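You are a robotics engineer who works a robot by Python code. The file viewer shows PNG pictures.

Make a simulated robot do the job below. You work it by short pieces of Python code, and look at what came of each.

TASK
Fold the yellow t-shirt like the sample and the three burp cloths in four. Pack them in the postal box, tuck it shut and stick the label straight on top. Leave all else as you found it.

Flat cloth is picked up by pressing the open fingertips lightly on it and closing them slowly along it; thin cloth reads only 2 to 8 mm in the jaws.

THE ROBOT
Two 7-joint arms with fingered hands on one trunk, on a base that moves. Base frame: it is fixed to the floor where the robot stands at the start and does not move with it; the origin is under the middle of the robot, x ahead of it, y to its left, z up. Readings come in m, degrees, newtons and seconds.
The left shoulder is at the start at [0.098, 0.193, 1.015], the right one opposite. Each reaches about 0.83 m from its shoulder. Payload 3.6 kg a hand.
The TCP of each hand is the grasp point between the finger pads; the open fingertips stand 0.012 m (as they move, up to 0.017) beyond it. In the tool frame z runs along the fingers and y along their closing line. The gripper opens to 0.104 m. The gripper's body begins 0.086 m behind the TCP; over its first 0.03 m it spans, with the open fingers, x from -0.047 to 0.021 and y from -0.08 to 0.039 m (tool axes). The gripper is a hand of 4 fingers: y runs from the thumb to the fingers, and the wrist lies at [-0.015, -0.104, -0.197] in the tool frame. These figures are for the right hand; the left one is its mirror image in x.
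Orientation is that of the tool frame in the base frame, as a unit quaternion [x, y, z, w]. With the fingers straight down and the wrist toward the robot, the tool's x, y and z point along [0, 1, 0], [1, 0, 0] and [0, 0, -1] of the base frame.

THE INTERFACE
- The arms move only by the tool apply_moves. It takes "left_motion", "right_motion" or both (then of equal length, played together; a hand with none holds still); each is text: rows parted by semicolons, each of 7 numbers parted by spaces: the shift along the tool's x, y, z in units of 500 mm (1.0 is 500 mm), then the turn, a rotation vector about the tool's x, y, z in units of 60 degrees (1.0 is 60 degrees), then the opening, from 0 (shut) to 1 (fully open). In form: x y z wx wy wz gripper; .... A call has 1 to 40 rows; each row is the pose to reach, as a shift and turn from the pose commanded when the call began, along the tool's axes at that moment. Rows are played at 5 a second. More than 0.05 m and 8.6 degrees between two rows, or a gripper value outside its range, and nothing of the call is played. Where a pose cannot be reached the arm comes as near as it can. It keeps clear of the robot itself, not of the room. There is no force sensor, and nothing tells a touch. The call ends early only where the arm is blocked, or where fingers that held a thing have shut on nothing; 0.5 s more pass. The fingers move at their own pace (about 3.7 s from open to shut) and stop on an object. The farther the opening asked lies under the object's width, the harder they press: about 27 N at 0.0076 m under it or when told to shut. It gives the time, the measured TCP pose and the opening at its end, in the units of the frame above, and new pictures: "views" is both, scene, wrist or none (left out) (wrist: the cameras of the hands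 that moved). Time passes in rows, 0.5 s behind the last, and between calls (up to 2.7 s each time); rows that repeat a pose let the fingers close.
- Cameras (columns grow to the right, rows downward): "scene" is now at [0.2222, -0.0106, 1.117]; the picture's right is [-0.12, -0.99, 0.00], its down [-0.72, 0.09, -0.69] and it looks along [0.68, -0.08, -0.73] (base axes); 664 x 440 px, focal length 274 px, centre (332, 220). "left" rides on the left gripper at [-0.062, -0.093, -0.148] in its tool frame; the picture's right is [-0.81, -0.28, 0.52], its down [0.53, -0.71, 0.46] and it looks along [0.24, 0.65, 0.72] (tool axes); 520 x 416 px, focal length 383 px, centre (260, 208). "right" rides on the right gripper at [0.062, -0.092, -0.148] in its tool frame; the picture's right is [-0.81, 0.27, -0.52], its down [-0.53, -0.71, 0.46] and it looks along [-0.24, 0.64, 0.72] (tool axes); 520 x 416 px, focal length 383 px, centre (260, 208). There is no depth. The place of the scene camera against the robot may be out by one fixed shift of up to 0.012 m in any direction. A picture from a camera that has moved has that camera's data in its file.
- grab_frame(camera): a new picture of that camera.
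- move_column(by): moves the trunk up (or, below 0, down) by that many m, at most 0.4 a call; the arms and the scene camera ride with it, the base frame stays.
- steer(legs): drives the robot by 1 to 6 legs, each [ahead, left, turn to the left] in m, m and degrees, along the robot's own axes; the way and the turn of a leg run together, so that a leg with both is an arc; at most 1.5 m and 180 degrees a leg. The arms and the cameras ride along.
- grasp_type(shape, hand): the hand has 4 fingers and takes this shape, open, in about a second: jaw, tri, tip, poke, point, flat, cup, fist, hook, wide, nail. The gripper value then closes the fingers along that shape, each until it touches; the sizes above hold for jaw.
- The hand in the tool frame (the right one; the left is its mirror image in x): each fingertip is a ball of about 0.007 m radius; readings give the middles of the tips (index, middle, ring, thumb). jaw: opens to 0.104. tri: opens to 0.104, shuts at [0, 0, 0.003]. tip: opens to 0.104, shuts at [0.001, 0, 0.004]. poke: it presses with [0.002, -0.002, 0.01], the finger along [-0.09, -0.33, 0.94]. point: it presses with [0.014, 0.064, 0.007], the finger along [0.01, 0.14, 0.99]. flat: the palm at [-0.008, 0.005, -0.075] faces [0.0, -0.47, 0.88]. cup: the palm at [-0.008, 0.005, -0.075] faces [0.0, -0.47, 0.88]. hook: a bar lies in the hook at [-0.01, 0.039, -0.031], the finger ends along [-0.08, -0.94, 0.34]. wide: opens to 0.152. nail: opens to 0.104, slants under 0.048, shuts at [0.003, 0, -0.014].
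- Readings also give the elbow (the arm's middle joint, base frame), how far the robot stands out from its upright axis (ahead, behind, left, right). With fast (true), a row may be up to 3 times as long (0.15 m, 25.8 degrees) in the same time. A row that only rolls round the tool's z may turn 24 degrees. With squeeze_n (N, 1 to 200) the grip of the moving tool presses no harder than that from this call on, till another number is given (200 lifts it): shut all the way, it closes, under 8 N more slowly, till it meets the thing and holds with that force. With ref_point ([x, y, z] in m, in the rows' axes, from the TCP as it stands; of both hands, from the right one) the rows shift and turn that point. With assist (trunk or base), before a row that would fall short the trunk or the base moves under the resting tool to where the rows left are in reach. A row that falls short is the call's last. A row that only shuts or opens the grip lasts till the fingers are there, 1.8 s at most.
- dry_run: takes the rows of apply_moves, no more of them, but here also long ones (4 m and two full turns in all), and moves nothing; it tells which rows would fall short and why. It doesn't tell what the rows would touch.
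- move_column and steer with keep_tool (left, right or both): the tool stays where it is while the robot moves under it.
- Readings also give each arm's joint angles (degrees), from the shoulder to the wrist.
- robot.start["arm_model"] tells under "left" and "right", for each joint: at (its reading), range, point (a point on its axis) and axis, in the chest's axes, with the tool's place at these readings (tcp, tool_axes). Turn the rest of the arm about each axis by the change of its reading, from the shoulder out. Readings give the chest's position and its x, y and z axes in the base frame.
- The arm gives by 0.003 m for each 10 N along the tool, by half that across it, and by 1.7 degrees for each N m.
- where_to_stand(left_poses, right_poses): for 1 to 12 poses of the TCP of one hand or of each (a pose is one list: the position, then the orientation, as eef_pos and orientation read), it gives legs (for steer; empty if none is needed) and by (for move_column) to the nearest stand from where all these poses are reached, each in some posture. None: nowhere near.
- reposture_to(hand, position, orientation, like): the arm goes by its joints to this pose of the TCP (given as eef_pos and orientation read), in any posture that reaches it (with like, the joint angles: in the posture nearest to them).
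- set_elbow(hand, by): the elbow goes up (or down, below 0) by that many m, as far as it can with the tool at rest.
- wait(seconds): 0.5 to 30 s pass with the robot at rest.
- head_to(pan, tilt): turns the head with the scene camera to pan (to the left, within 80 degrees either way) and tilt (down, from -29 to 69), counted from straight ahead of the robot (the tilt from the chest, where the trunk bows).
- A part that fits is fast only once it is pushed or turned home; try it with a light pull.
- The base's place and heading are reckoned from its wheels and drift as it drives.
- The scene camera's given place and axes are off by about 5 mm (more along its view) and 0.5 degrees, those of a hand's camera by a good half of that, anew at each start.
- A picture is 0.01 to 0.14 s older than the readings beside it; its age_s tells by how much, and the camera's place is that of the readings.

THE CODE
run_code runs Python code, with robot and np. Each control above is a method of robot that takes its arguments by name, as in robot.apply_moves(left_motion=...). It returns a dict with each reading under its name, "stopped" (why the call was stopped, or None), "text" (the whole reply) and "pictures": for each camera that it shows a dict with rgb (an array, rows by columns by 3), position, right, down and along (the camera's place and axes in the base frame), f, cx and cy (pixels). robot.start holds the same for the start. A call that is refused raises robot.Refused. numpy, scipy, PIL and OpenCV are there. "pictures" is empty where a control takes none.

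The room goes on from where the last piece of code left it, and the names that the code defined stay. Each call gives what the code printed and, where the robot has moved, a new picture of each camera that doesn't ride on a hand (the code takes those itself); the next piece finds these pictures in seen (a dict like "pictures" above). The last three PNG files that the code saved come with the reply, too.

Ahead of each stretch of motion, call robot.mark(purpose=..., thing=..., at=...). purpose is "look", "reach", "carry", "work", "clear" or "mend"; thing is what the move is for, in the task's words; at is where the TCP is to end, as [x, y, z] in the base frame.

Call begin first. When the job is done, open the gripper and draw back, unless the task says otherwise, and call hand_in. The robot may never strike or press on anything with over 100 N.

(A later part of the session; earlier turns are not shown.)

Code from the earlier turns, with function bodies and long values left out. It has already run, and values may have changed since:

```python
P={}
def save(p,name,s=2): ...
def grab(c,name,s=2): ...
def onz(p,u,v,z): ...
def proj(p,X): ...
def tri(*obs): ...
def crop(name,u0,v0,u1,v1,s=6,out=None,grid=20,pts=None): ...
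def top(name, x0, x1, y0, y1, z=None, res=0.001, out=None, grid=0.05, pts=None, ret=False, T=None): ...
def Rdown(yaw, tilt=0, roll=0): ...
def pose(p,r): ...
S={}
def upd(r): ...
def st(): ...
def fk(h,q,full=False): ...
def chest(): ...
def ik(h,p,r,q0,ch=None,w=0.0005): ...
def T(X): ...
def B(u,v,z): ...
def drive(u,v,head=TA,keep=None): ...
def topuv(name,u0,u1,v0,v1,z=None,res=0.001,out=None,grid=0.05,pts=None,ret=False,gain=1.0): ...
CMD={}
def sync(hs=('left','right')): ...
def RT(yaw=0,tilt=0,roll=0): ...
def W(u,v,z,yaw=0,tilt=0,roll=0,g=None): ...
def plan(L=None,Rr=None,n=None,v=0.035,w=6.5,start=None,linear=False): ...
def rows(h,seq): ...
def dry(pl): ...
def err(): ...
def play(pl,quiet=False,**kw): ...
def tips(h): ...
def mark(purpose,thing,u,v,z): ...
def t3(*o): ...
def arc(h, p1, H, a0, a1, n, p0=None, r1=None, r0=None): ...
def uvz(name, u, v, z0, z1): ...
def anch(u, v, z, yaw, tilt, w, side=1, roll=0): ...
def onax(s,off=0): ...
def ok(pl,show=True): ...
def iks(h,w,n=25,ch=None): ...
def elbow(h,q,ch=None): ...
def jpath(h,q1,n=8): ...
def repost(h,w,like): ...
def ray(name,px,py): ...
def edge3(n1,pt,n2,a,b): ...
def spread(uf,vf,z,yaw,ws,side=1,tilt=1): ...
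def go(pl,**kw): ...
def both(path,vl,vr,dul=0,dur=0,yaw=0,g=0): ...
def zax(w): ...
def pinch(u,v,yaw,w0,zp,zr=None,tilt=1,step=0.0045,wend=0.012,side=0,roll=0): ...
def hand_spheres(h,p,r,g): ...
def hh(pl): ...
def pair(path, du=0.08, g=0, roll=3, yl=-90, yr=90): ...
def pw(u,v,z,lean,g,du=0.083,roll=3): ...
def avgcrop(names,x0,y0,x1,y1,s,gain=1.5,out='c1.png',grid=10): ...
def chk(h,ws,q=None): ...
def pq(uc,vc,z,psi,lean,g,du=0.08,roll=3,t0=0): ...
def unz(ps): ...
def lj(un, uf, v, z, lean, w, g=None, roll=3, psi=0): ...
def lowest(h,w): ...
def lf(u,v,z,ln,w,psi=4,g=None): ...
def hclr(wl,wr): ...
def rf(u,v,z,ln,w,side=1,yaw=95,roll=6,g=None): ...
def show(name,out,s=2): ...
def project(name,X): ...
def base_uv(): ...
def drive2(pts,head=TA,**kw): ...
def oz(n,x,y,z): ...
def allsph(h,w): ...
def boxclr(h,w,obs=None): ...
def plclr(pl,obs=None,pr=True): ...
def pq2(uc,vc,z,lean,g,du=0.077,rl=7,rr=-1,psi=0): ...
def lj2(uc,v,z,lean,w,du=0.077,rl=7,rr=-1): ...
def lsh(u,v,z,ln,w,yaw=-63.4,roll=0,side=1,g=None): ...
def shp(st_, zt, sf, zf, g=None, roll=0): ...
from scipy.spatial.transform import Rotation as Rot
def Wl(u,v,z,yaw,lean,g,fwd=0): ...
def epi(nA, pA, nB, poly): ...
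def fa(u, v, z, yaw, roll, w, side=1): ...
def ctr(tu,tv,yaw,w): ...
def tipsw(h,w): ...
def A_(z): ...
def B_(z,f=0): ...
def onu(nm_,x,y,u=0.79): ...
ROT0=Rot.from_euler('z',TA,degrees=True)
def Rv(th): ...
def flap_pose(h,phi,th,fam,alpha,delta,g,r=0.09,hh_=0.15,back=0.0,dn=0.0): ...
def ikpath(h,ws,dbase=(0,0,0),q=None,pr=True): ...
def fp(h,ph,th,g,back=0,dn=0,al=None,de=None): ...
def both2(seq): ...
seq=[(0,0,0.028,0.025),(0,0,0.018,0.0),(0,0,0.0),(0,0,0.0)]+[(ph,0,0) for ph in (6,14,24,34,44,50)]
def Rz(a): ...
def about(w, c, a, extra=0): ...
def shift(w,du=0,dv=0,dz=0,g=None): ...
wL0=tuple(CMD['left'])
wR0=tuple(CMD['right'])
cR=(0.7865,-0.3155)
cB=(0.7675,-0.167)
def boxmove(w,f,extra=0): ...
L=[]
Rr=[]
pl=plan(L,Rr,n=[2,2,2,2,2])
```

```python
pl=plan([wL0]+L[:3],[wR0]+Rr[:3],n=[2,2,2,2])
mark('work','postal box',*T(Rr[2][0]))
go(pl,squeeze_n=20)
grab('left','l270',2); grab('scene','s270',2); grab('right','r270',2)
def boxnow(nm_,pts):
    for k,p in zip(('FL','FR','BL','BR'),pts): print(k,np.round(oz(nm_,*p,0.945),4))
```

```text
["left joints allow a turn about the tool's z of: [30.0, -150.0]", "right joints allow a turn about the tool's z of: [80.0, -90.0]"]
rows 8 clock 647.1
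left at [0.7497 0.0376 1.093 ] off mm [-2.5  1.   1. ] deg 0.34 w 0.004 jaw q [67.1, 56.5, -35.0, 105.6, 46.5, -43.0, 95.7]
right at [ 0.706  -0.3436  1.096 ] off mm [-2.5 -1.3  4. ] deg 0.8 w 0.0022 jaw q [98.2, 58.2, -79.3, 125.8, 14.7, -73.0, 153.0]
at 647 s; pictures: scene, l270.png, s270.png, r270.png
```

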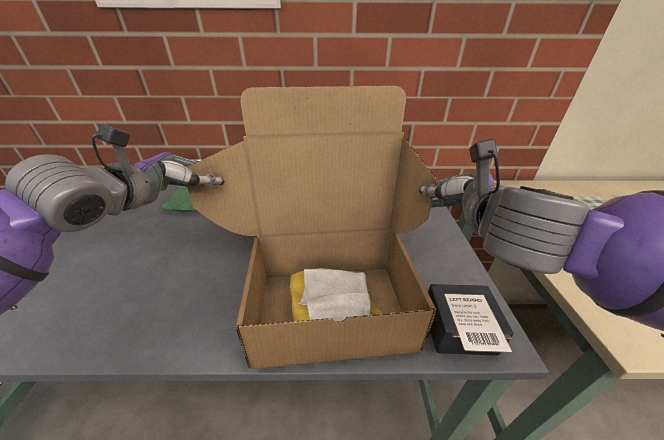

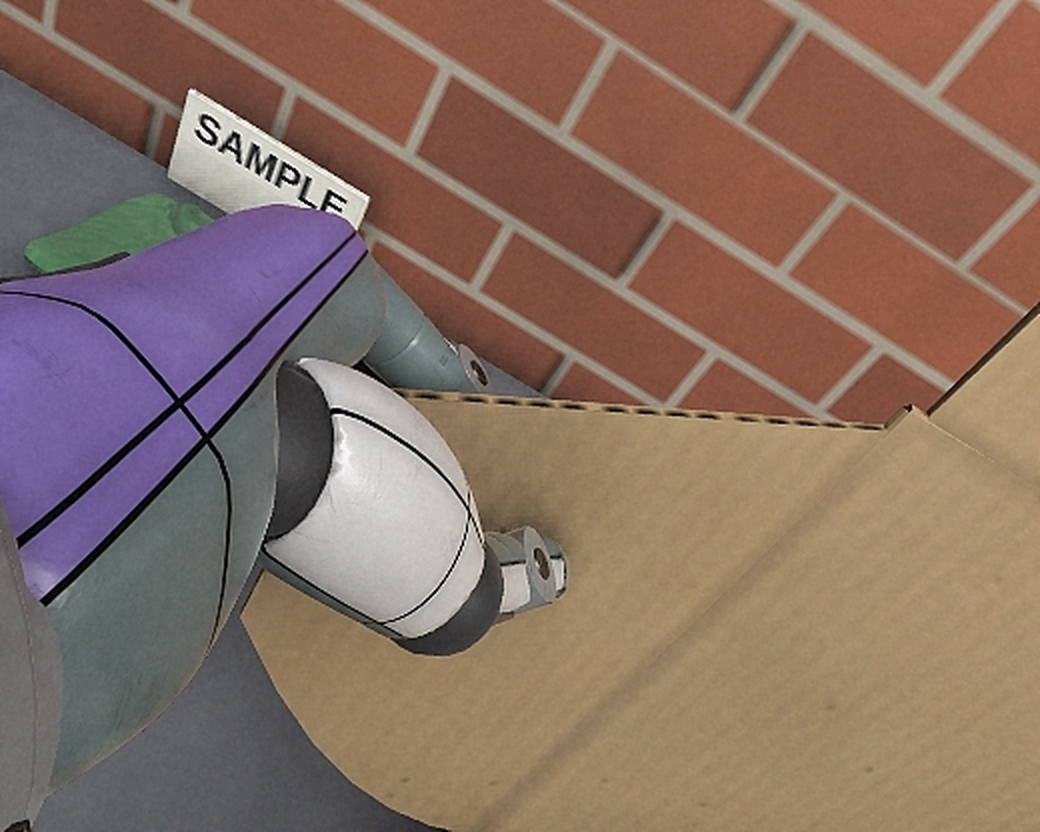

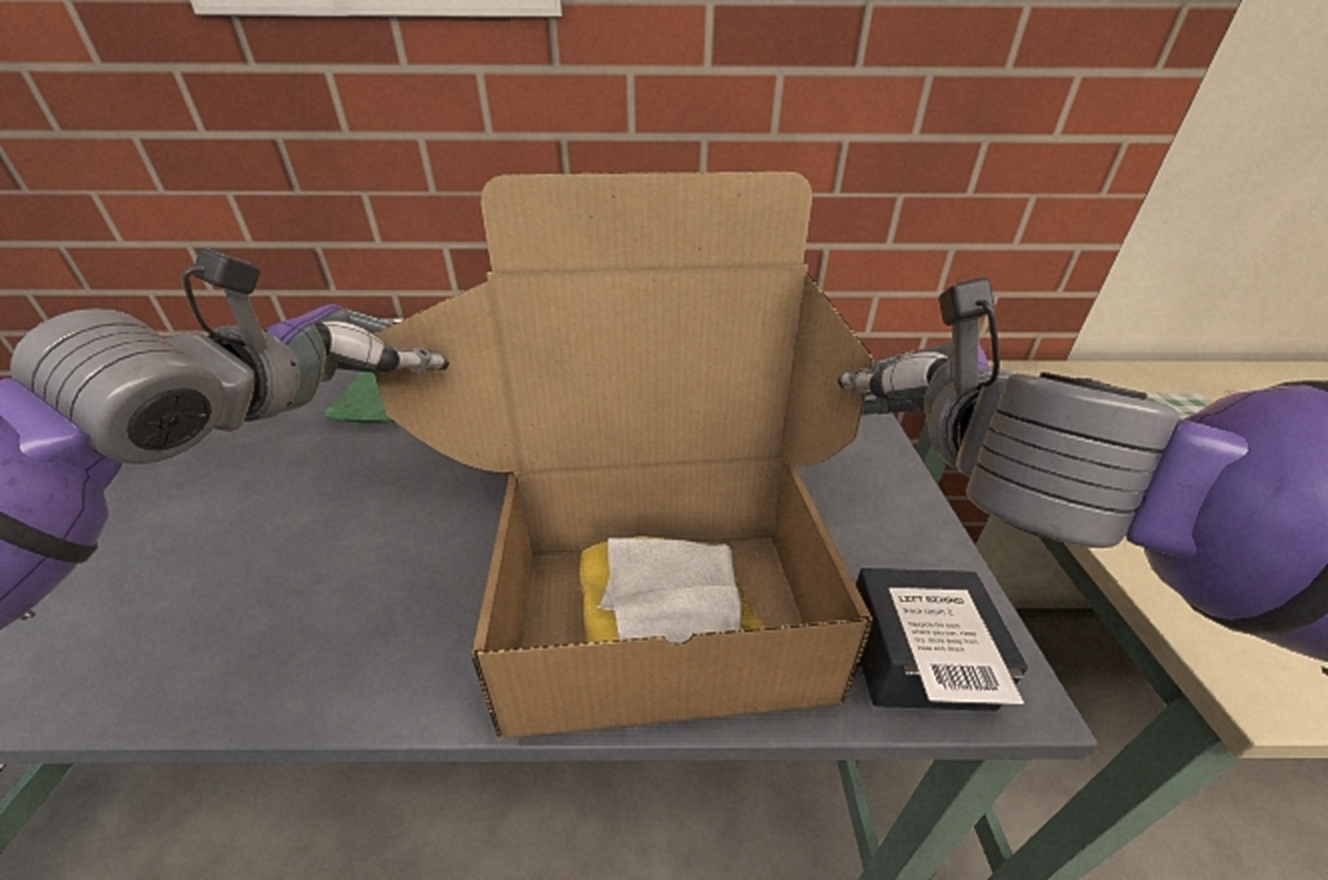

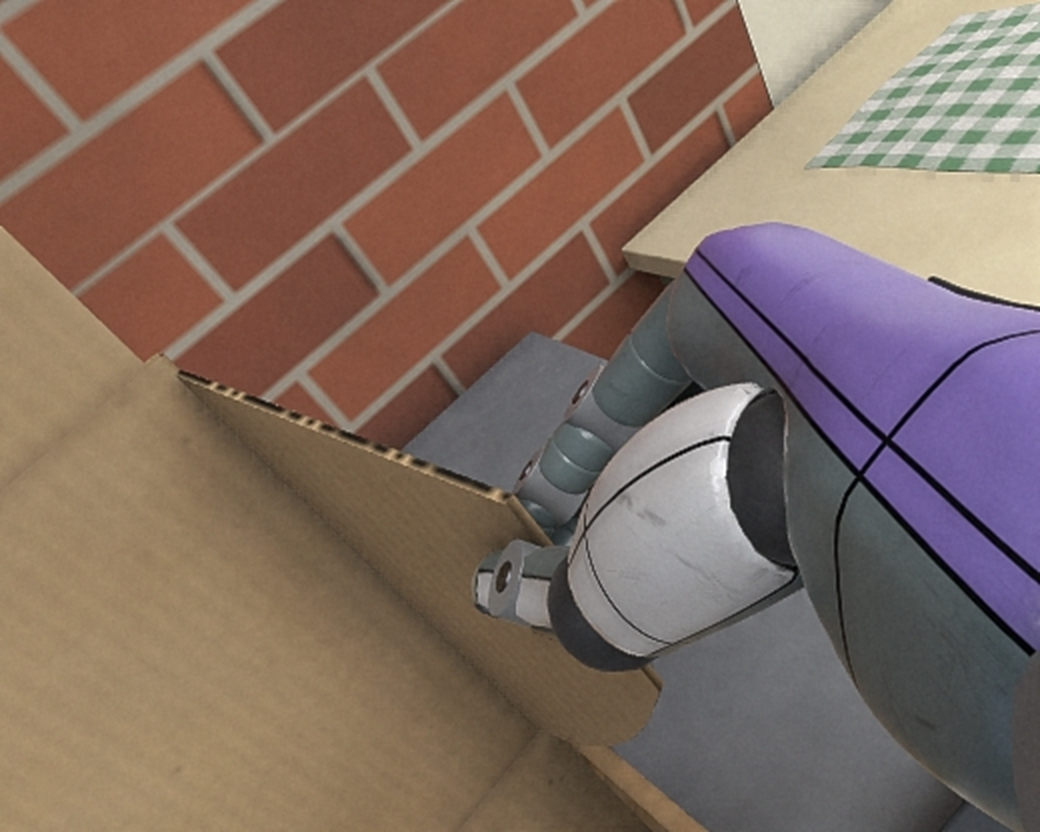

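```python
boxnow('s270',[(236.5,325.5),(434.5,308),(255,236.5),(395,231)])
for p in [(249,368),(422,351.5)]: print(p,np.round(oz('s270',*p,0.823),4))
print('L crease top',t3(('l270',442,214.5),('s270',244.5,140)))
print('R crease top',t3(('r270',90,188),('s270',403,137.5)))
print('R corner',t3(('r270',252,250),('s270',436.5,180)))
print('R hinge',t3(('r270',284,371),('s270',393,229.5)))
print(tips('left'));print(tips('right'))
crop('s270',370,120,470,260,7,out='c2.png',grid=10); crop('r270',230,300,400,416,6,out='c1.png',grid=10)
print(S['right_eef_pos'],CMD['right'][0])
```

```text
FL [ 0.5487 -0.0257  0.945 ]
FR [ 0.5806 -0.3513  0.945 ]
BL [ 0.7716 -0.0053  0.945 ]
BR [ 0.7906 -0.3242  0.945 ]
(249, 368) [ 0.5411 -0.0258  0.823 ]
(422, 351.5) [ 0.5711 -0.3512  0.823 ]
L crease top (array([ 0.7827, -0.0193,  1.1596]), [0.0028, 0.0028])
R crease top (array([ 0.8038, -0.3124,  1.1562]), [0.0032, 0.0032])
R corner (array([ 0.6823, -0.3452,  1.1323]), [0.0014, 0.0014])
R hinge (array([ 0.7633, -0.3157,  0.9662]), [0.0052, 0.0052])
[[0.7586 0.0372 1.096 ]
 [0.7557 0.0449 1.081 ]
 [0.7523 0.0547 1.0686]
 [0.7456 0.0343 1.0925]]
[[ 0.7133 -0.3472  1.0971]
 [ 0.7064 -0.3499  1.0848]
 [ 0.6987 -0.3538  1.0722]
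 [ 0.7037 -0.337   1.0963]]
[0.7439, -0.2511, 1.096] [ 0.7462 -0.2495  1.092 ]
at 647 s; pictures: c2.png, c1.png
```

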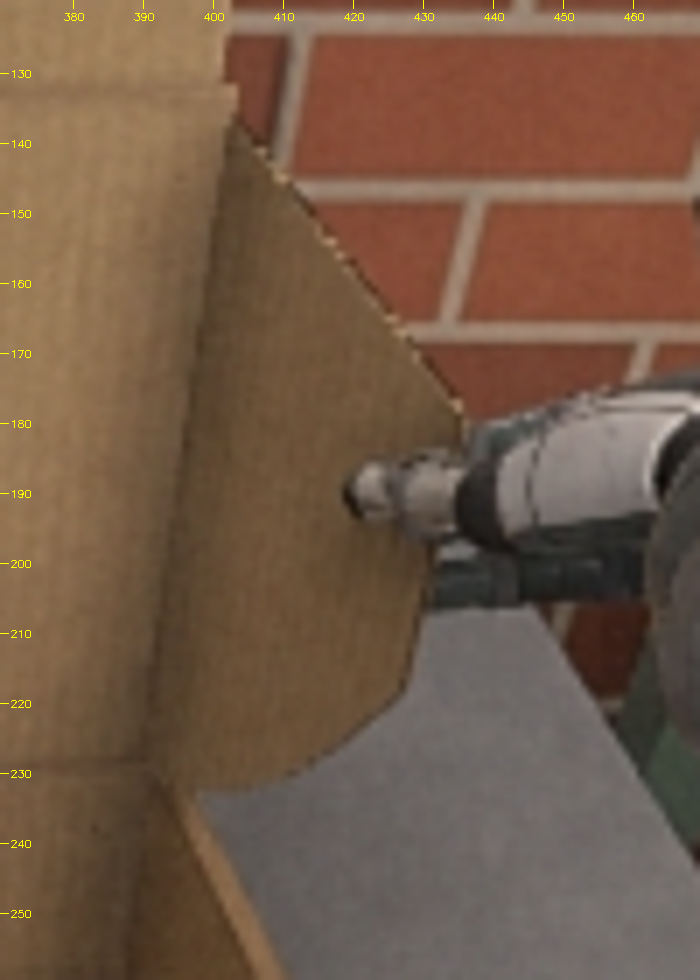

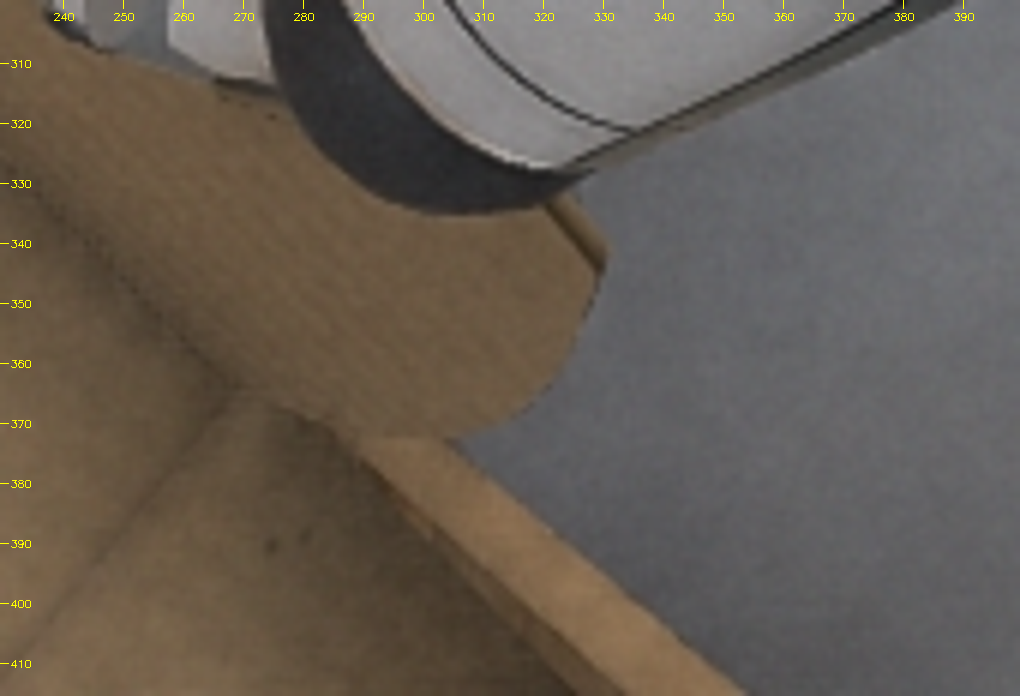

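```python
L2=[shift(L[2],dz=0.005),shift(L[3],dz=0.005),shift(L[4],dz=0.005),shift(L[4],dz=0.0005)]
R2=[shift(Rr[2],dz=0.006),shift(Rr[3],dz=0.006),shift(Rr[4],dz=0.006),shift(Rr[4],dz=0.0005)]
pl=plan(L2,R2,n=[1,3,2,1])
mark('work','postal box',*T(R2[-1][0]))
go(pl)
grab('left','l271',0); grab('scene','s271',2); grab('right','r271',2)
```

```text
["left joints allow a turn about the tool's z of: [20.0, -120.0]", "right joints allow a turn about the tool's z of: [50.0, -170.0]"]
rows 7 clock 649.1
left at [0.7723 0.0407 1.0938] off mm [-1.4  2.9  1.3] deg 0.39 w 0.0039 jaw q [71.9, 54.0, -37.4, 97.3, 55.9, -40.5, 84.1]
right at [ 0.7127 -0.3058  1.0957] off mm [-2.1 -1.2  3.2] deg 0.72 w 0.0024 jaw q [97.9, 41.9, -78.8, 121.7, 10.8, -96.9, 158.1]
at 650 s; pictures: scene, s271.png, r271.png
```

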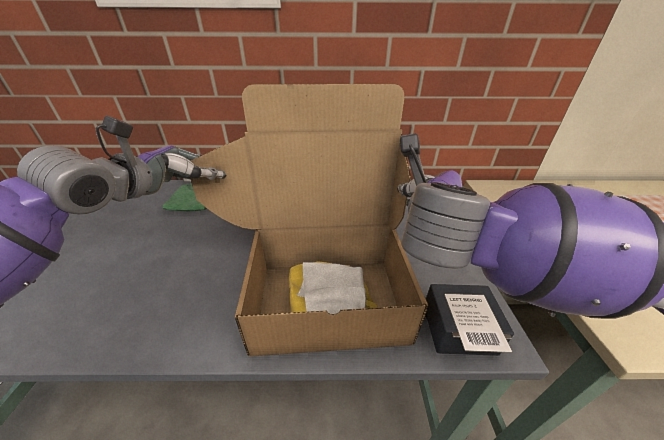

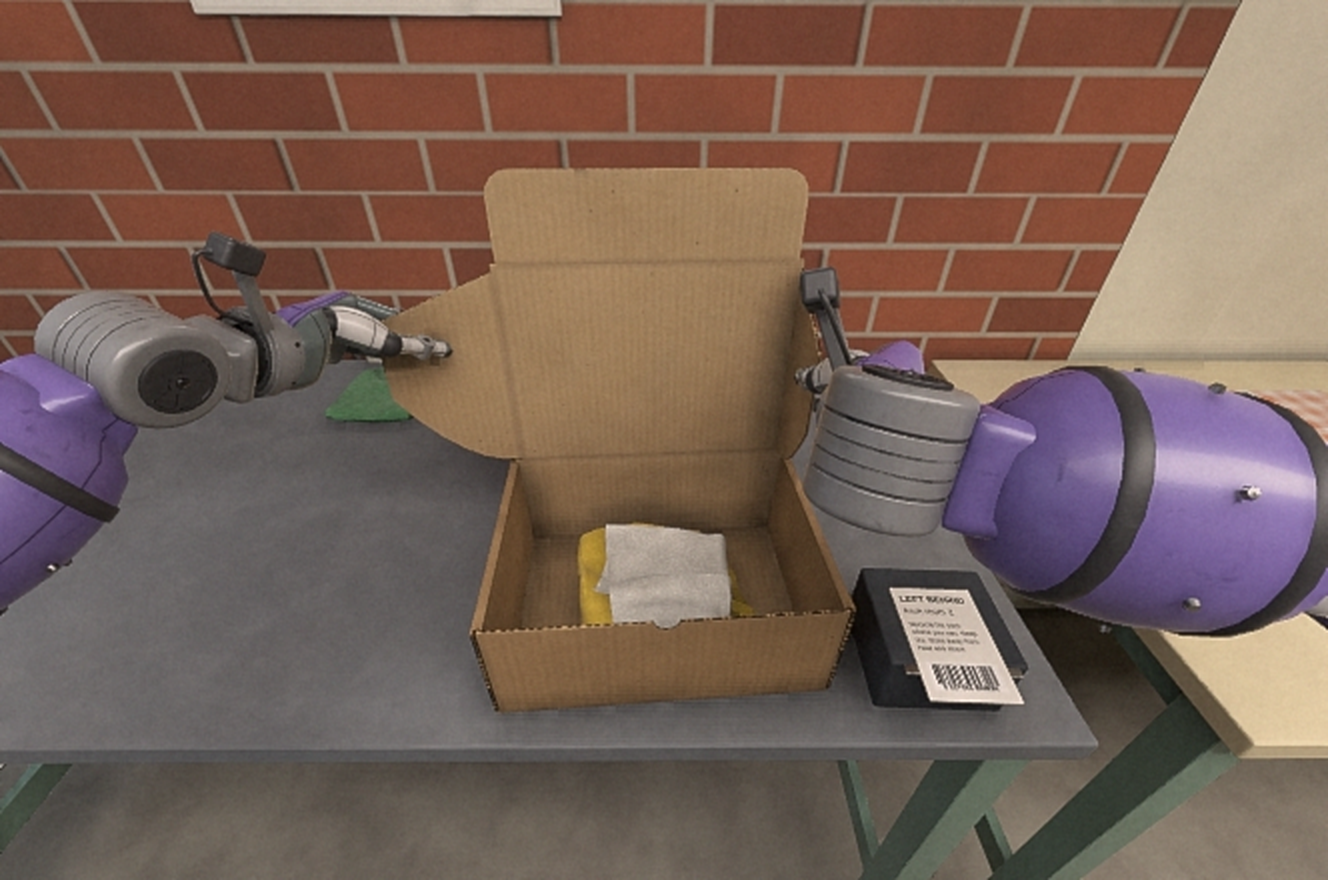

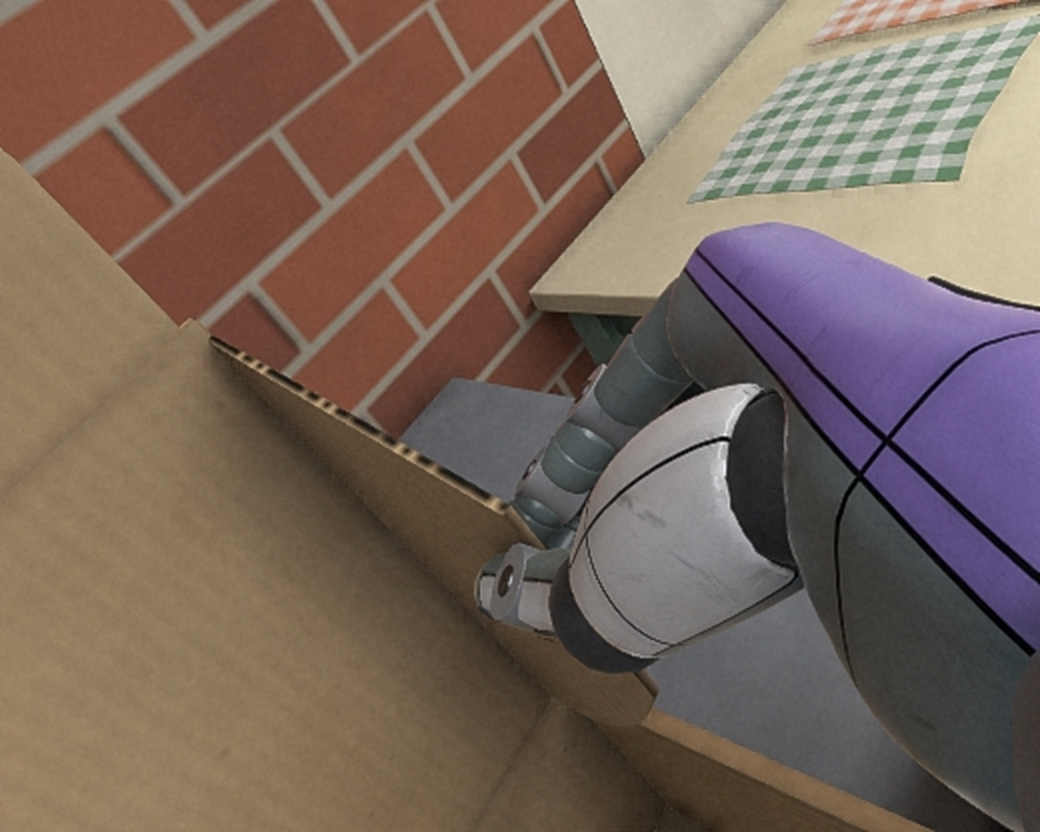

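```python
boxnow('s271',[(235.5,316),(427.5,304),(256,229.5),(394,228.5)])
for p in [(248.5,355.5),(415,344)]: print(p,np.round(oz('s271',*p,0.823),4))
wR=tuple(CMD['right'])
def tl_(w,x=0,y=0,z=0,g=None): return (w[0]+w[1].apply([x,y,z]),w[1],w[2] if g is None else g/0.104)
pl=plan(None,[shift(tl_(wR,0,0.024,0,0.05),dz=0.002)],n=[9],linear=True)
mark('clear','postal box',*T(pl['right'][-1][0]))
go(pl)
grab('left','l272',0); grab('scene','s272',2); grab('right','r272',2)
```

```text
FL [ 0.5662 -0.0193  0.945 ]
FR [ 0.5888 -0.3416  0.945 ]
BL [ 0.7969 -0.0021  0.945 ]
BR [ 0.7997 -0.3234  0.945 ]
(248.5, 355.5) [ 0.5645 -0.0193  0.823 ]
(415, 344) [ 0.5864 -0.3413  0.823 ]
["right joints allow a turn about the tool's z of: [60.0, -160.0]"]
rows 9 clock 651.9
left at [0.7729 0.0384 1.0928] off mm [-0.8  0.6  0.3] deg 0.32 w 0.0039 jaw q [71.9, 53.8, -37.5, 97.3, 55.8, -40.6, 84.3]
right at [ 0.7238 -0.3268  1.0951] off mm [-0.7 -0.2  0.6] deg 0.23 w 0.0501 jaw q [97.3, 45.3, -77.4, 120.4, 11.9, -92.0, 156.3]
at 652 s; pictures: scene, s272.png, r272.png
```

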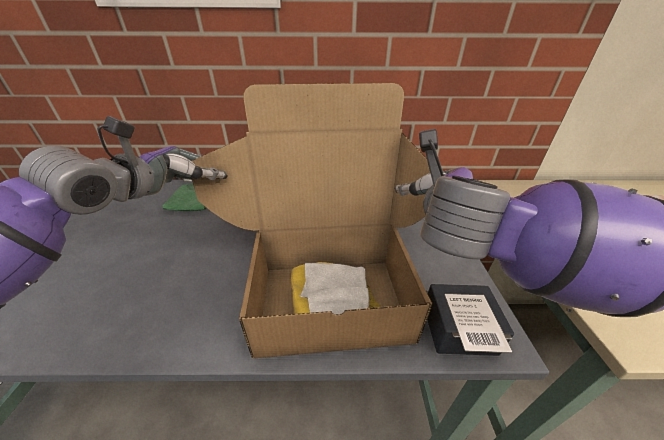

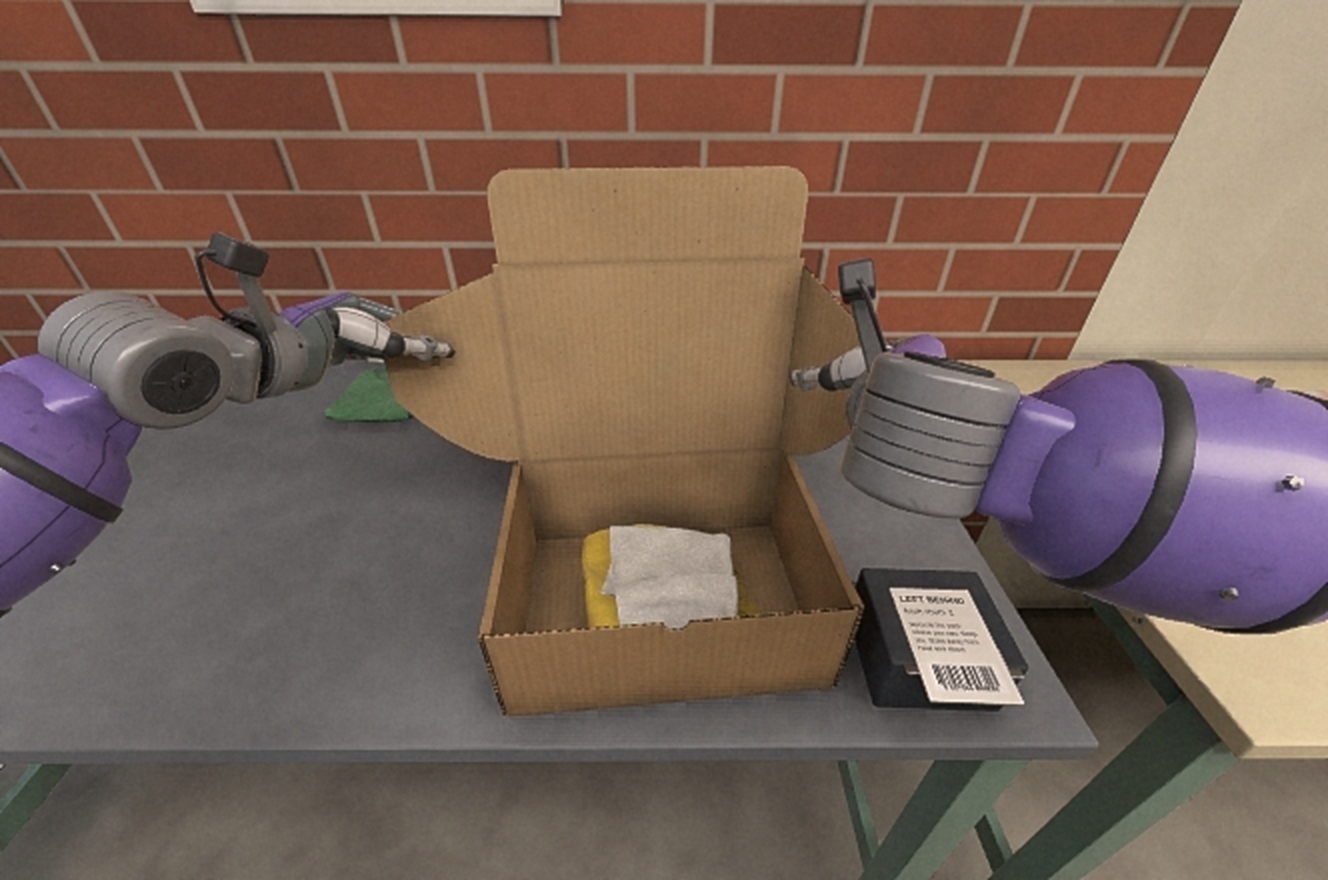

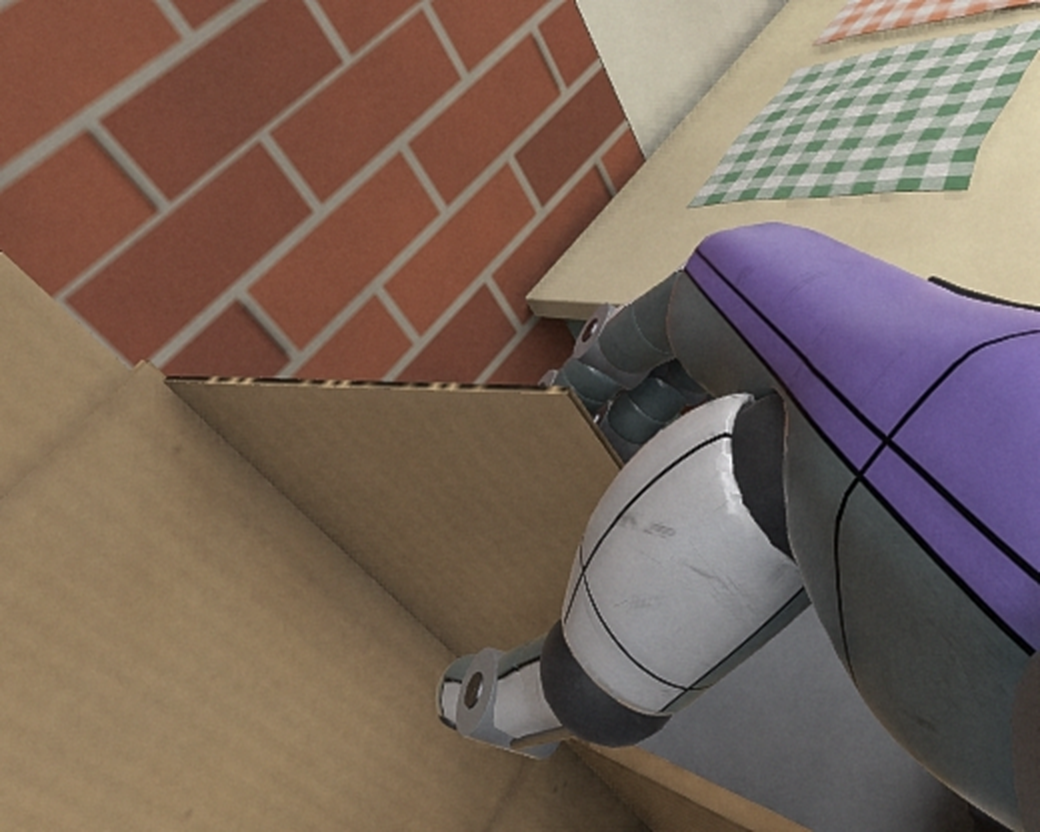

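```python
wR=tuple(CMD['right'])
pl=plan(None,[shift(wR,0.012,-0.036,0)],n=[4])
mark('clear','postal box',*T(pl['right'][-1][0]))
go(pl)
grab('left','l273',0); grab('scene','s273',2); grab('right','r273',2); print(tips('right'))
```

```text
["right joints allow a turn about the tool's z of: [70.0, -120.0]"]
rows 4 clock 653.1
left at [0.7729 0.0381 1.0928] off mm [-0.8  0.3  0.3] deg 0.29 w 0.0043 jaw q [71.8, 53.8, -37.5, 97.2, 55.8, -40.5, 84.2]
right at [ 0.7359 -0.3633  1.0949] off mm [-0.6 -0.7  0.4] deg 0.23 w 0.0504 jaw q [97.2, 50.7, -76.9, 118.6, 13.1, -85.1, 155.0]
[[ 0.7549 -0.3901  1.0979]
 [ 0.7477 -0.3931  1.0833]
 [ 0.7376 -0.3984  1.07  ]
 [ 0.7253 -0.3316  1.0937]]
at 653 s; pictures: scene, s273.png, r273.png
```

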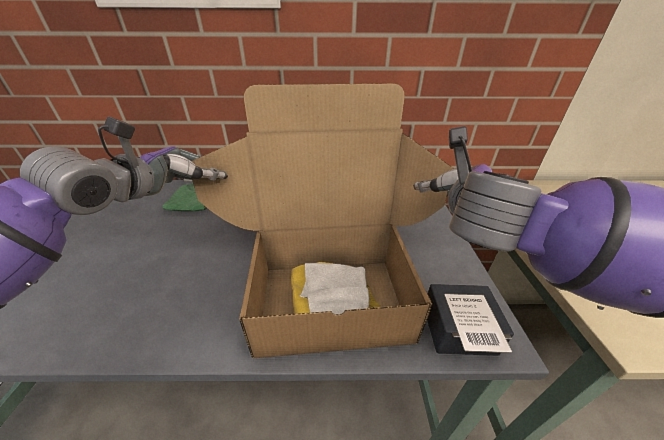

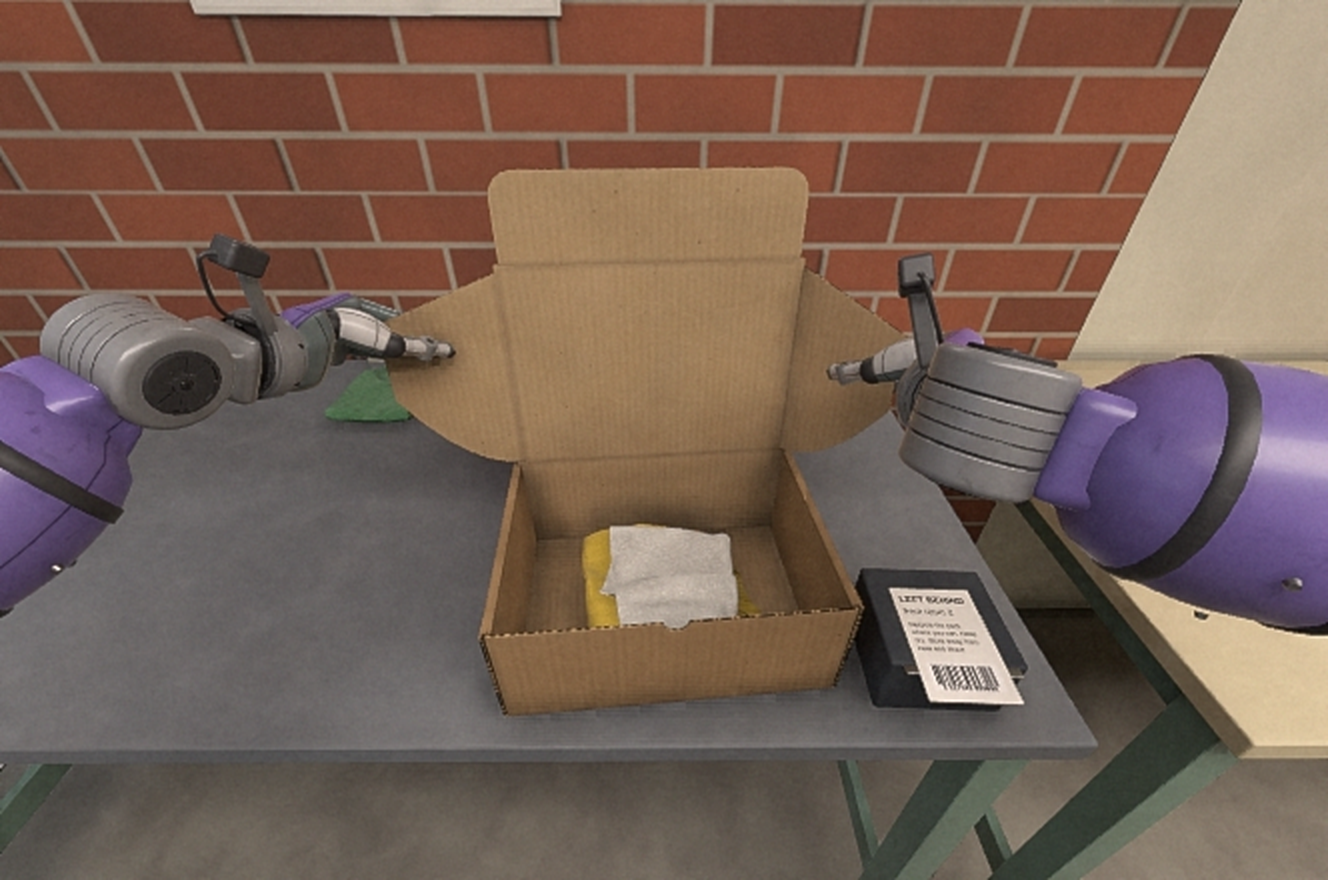

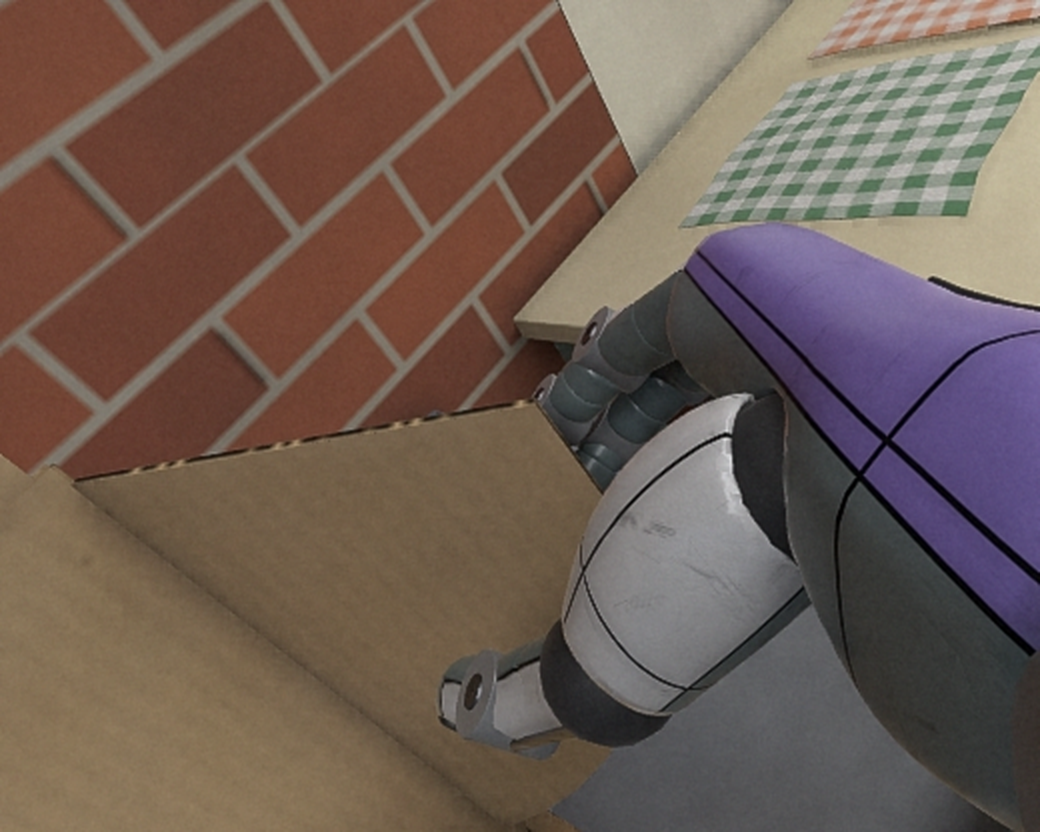

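```python
for i in range(4): grab('scene','s273_%d'%i,0)
avgcrop(['s273_%d'%i for i in range(4)],185,120,470,370,4,gain=1.3,out='c1.png',grid=10)
boxnow('s273',[(239.5,318),(431.5,302.5),(257,231),(394,225)])
for p in [(252,357.5),(418.5,342.5)]: print(p,np.round(oz('s273',*p,0.823),4))
show('l273','c2.png')
print('R crease top',t3(('r273',38,241),('s273',402,135)))
print('R corner',t3(('r273',267,201),('s273',453,167.5)))
print(tips('left'))
```

```text
FL [ 0.5628 -0.027   0.945 ]
FR [ 0.5923 -0.3497  0.945 ]
BL [ 0.7918 -0.0057  0.945 ]
BR [ 0.8138 -0.3263  0.945 ]
(252, 357.5) [ 0.5609 -0.0269  0.823 ]
(418.5, 342.5) [ 0.5898 -0.3493  0.823 ]
R crease top (array([ 0.821 , -0.3147,  1.156 ]), [0.0022, 0.0022])
R corner (array([ 0.7051, -0.3753,  1.1444]), [0.0004, 0.0004])
[[0.7818 0.0371 1.0957]
 [0.7781 0.0434 1.0829]
 [0.7768 0.0528 1.0679]
 [0.7687 0.035  1.0923]]
at 653 s; pictures: c1.png, c2.png
```

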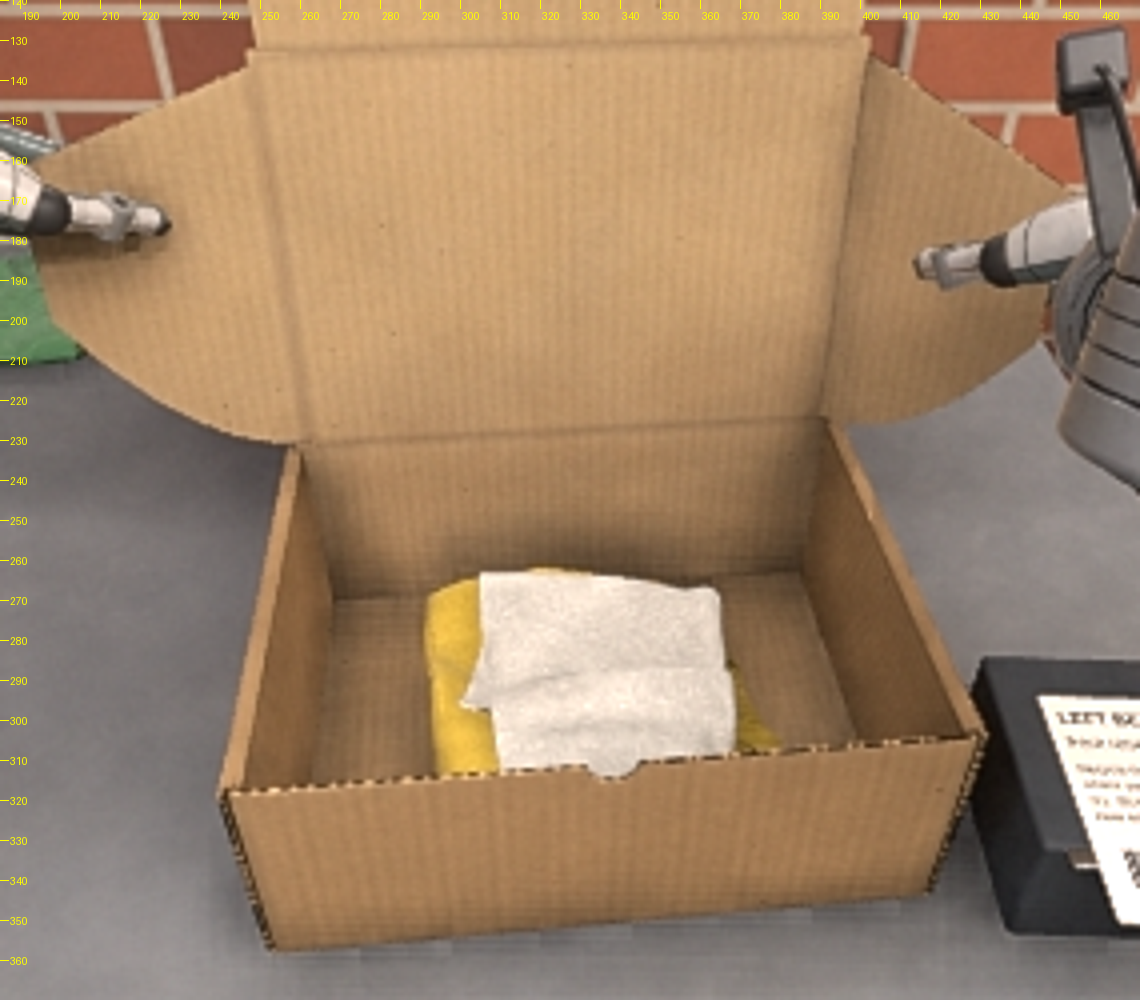

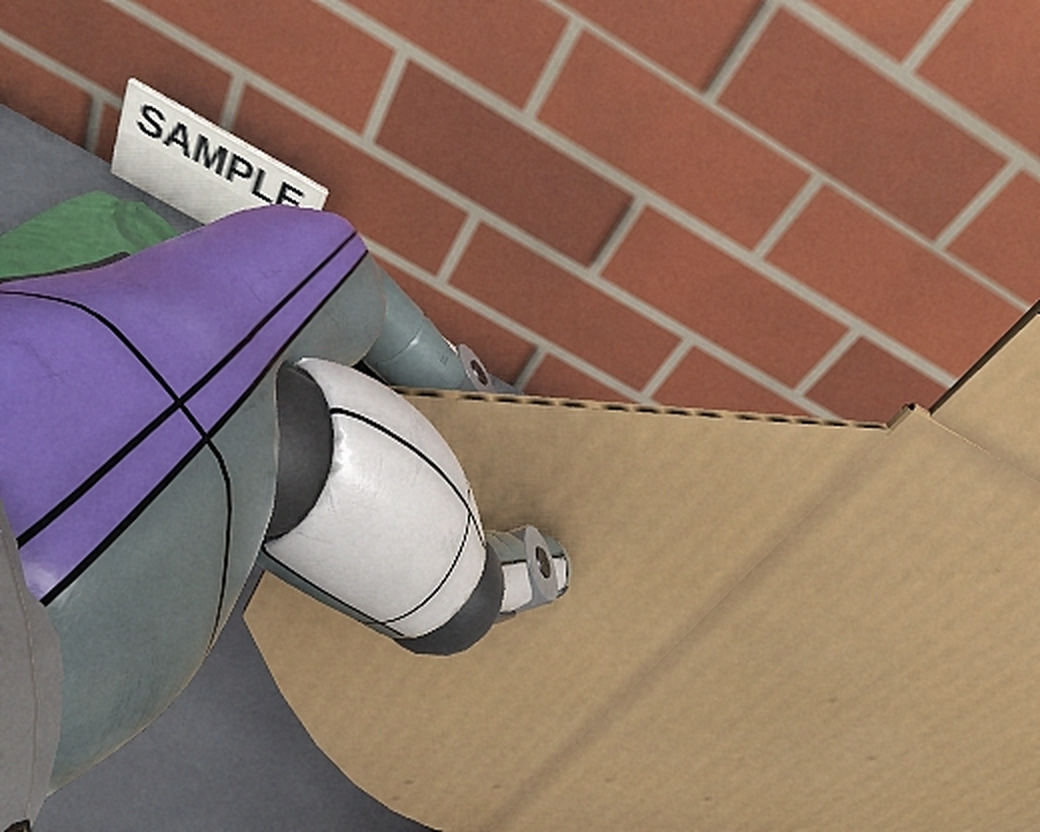

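```python
st()
grab('scene','s300',2)
grab('left','l300',2)
grab('right','r300',2)
```

```text
clock 653.1
stopped None
left_eef_pos [0.7618, 0.136, 1.0928]
left_orientation [0.389, 0.764, -0.232, 0.459]
left_width 0.0043
left_joint angles [71.8, 53.8, -37.5, 97.2, 55.8, -40.5, 84.2]
left_elbow [0.302, 0.297, 1.095]
right_eef_pos [0.7761, -0.2668, 1.0949]
right_orientation [0.825, 0.232, 0.497, -0.14]
right_width 0.0504
right_joint angles [97.2, 50.7, -76.9, 118.6, 13.1, -85.1, 155.0]
right_elbow [0.458, -0.539, 1.154]
robot x, y, heading [0.136, -0.1618, 7.3]
chest position [0.1774, -0.1557, 1.2201]
trunk travel left (down, up) [-0.442, 0.094]
stands out [0.69, 0.26, 0.51, 0.48]
at 653 s; pictures: s300.png, l300.png, r300.png
```

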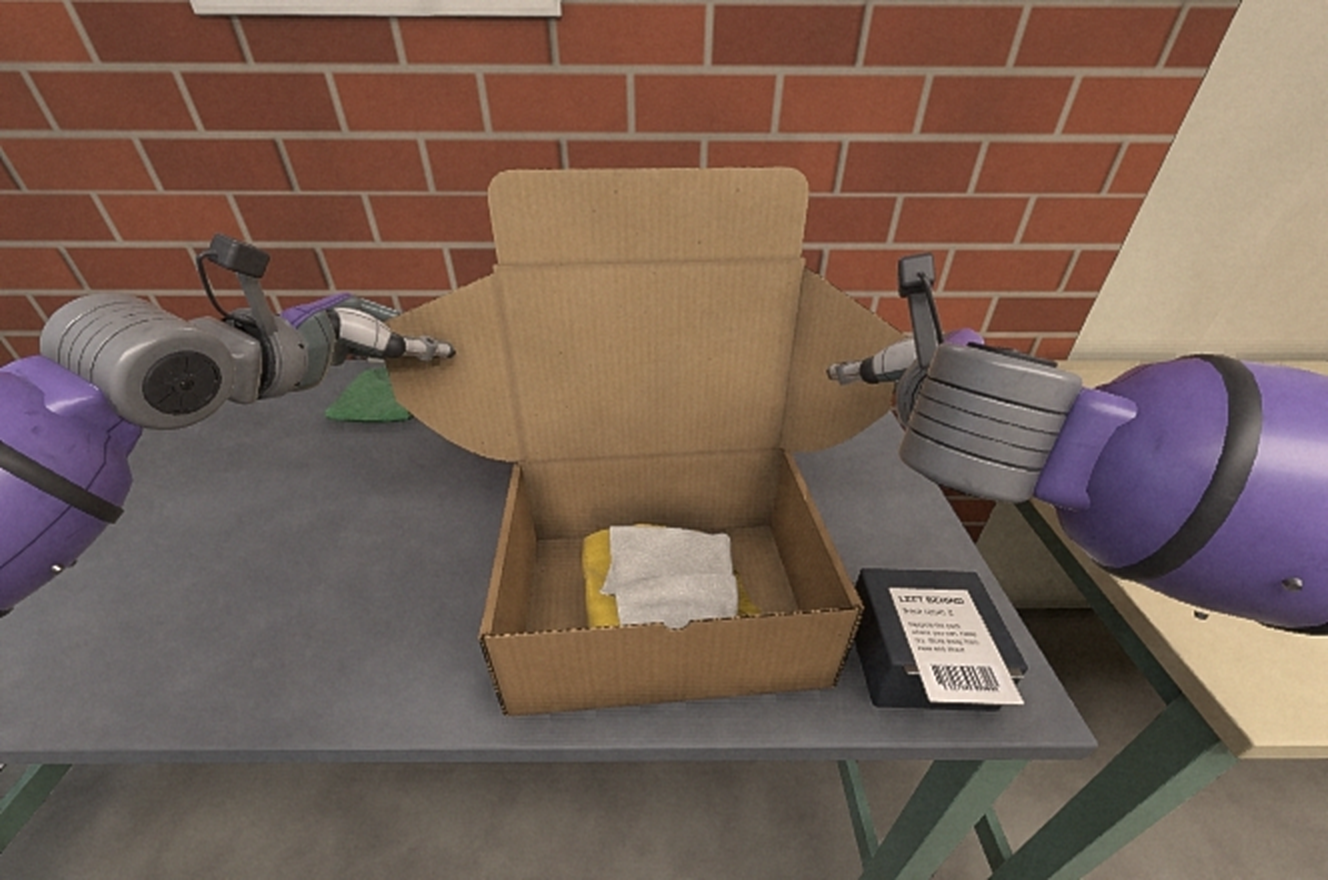

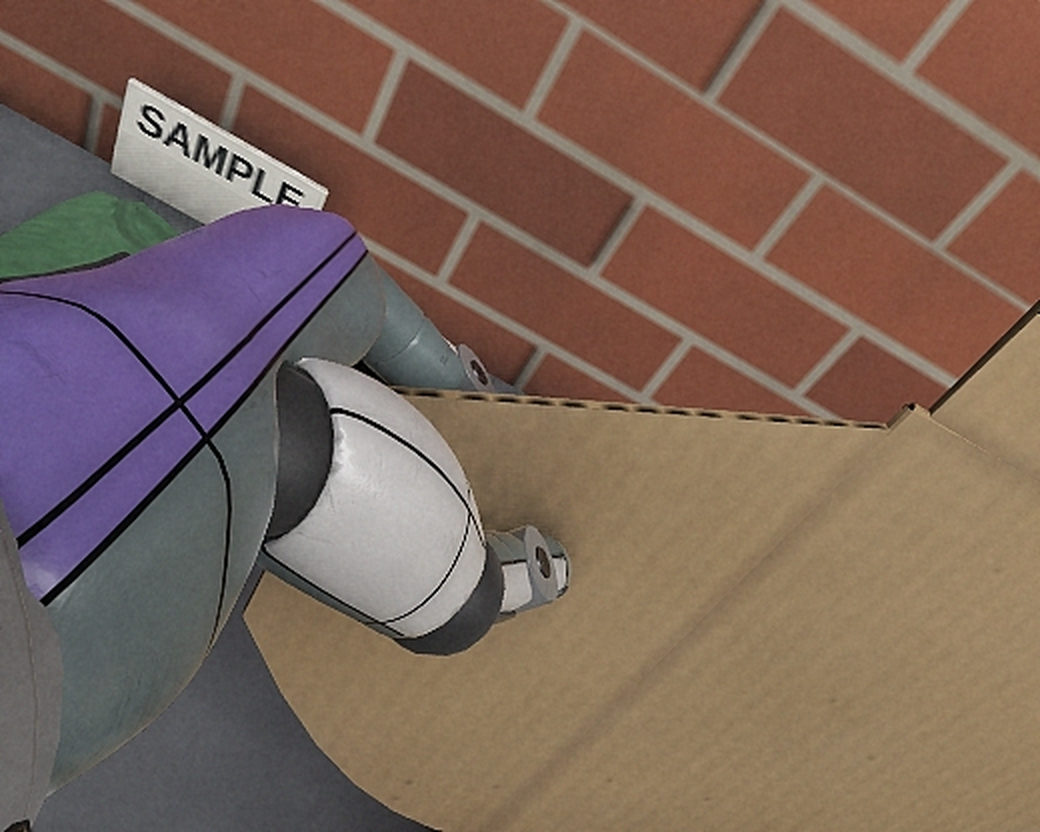

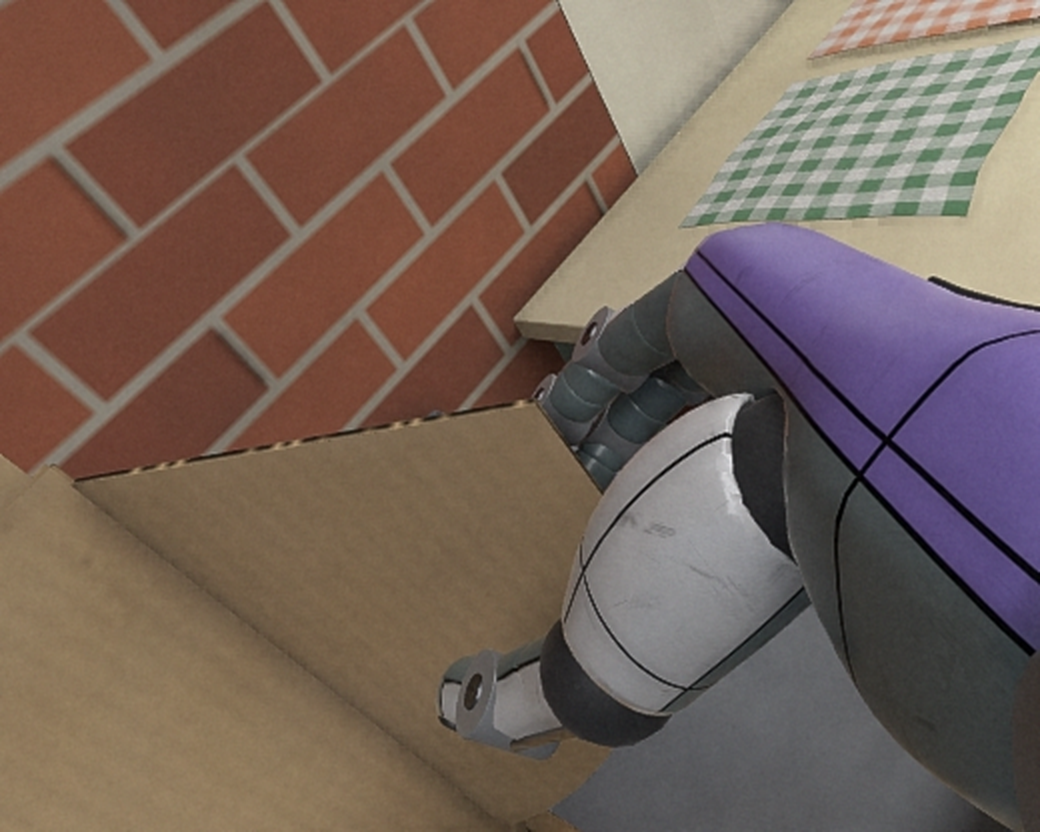

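```python
crop('s300',370,100,490,240,8,'a.png',grid=10)
crop('s300',170,100,290,240,8,'b.png',grid=10)
crop('r300',0,170,330,416,4,'c.png',grid=20)
print(tips('left').round(4)); print(tips('right').round(4))
for h in('left','right'):
    r=ROT0.inv()*CMD[h][1]; print(h,T(CMD[h][0]).round(4),r.as_matrix().T.round(3),CMD[h][2]*0.104)
print(T(P['r300']['position']),T(P['l300']['position']),T(P['s300']['position']))
```

```text
[[0.7818 0.0371 1.0957]
 [0.7781 0.0434 1.0829]
 [0.7768 0.0528 1.0679]
 [0.7687 0.035  1.0923]]
[[ 0.7549 -0.3901  1.0979]
 [ 0.7477 -0.3931  1.0833]
 [ 0.7376 -0.3984  1.07  ]
 [ 0.7253 -0.3316  1.0937]]
left [0.7737 0.0378 1.0925] [[-0.228  0.41  -0.883]
 [ 0.874  0.486 -0.   ]
 [ 0.429 -0.772 -0.469]] 0.0
right [ 0.7366 -0.3626  1.0945] [[ 0.429  0.191  0.883]
 [ 0.406 -0.914 -0.   ]
 [ 0.807  0.358 -0.469]] 0.05
[ 0.6044 -0.3201  1.22  ] [0.6413 0.0825 1.218 ] [ 0.2942 -0.1773  1.3383]
at 653 s; pictures: a.png, b.png, c.png
```

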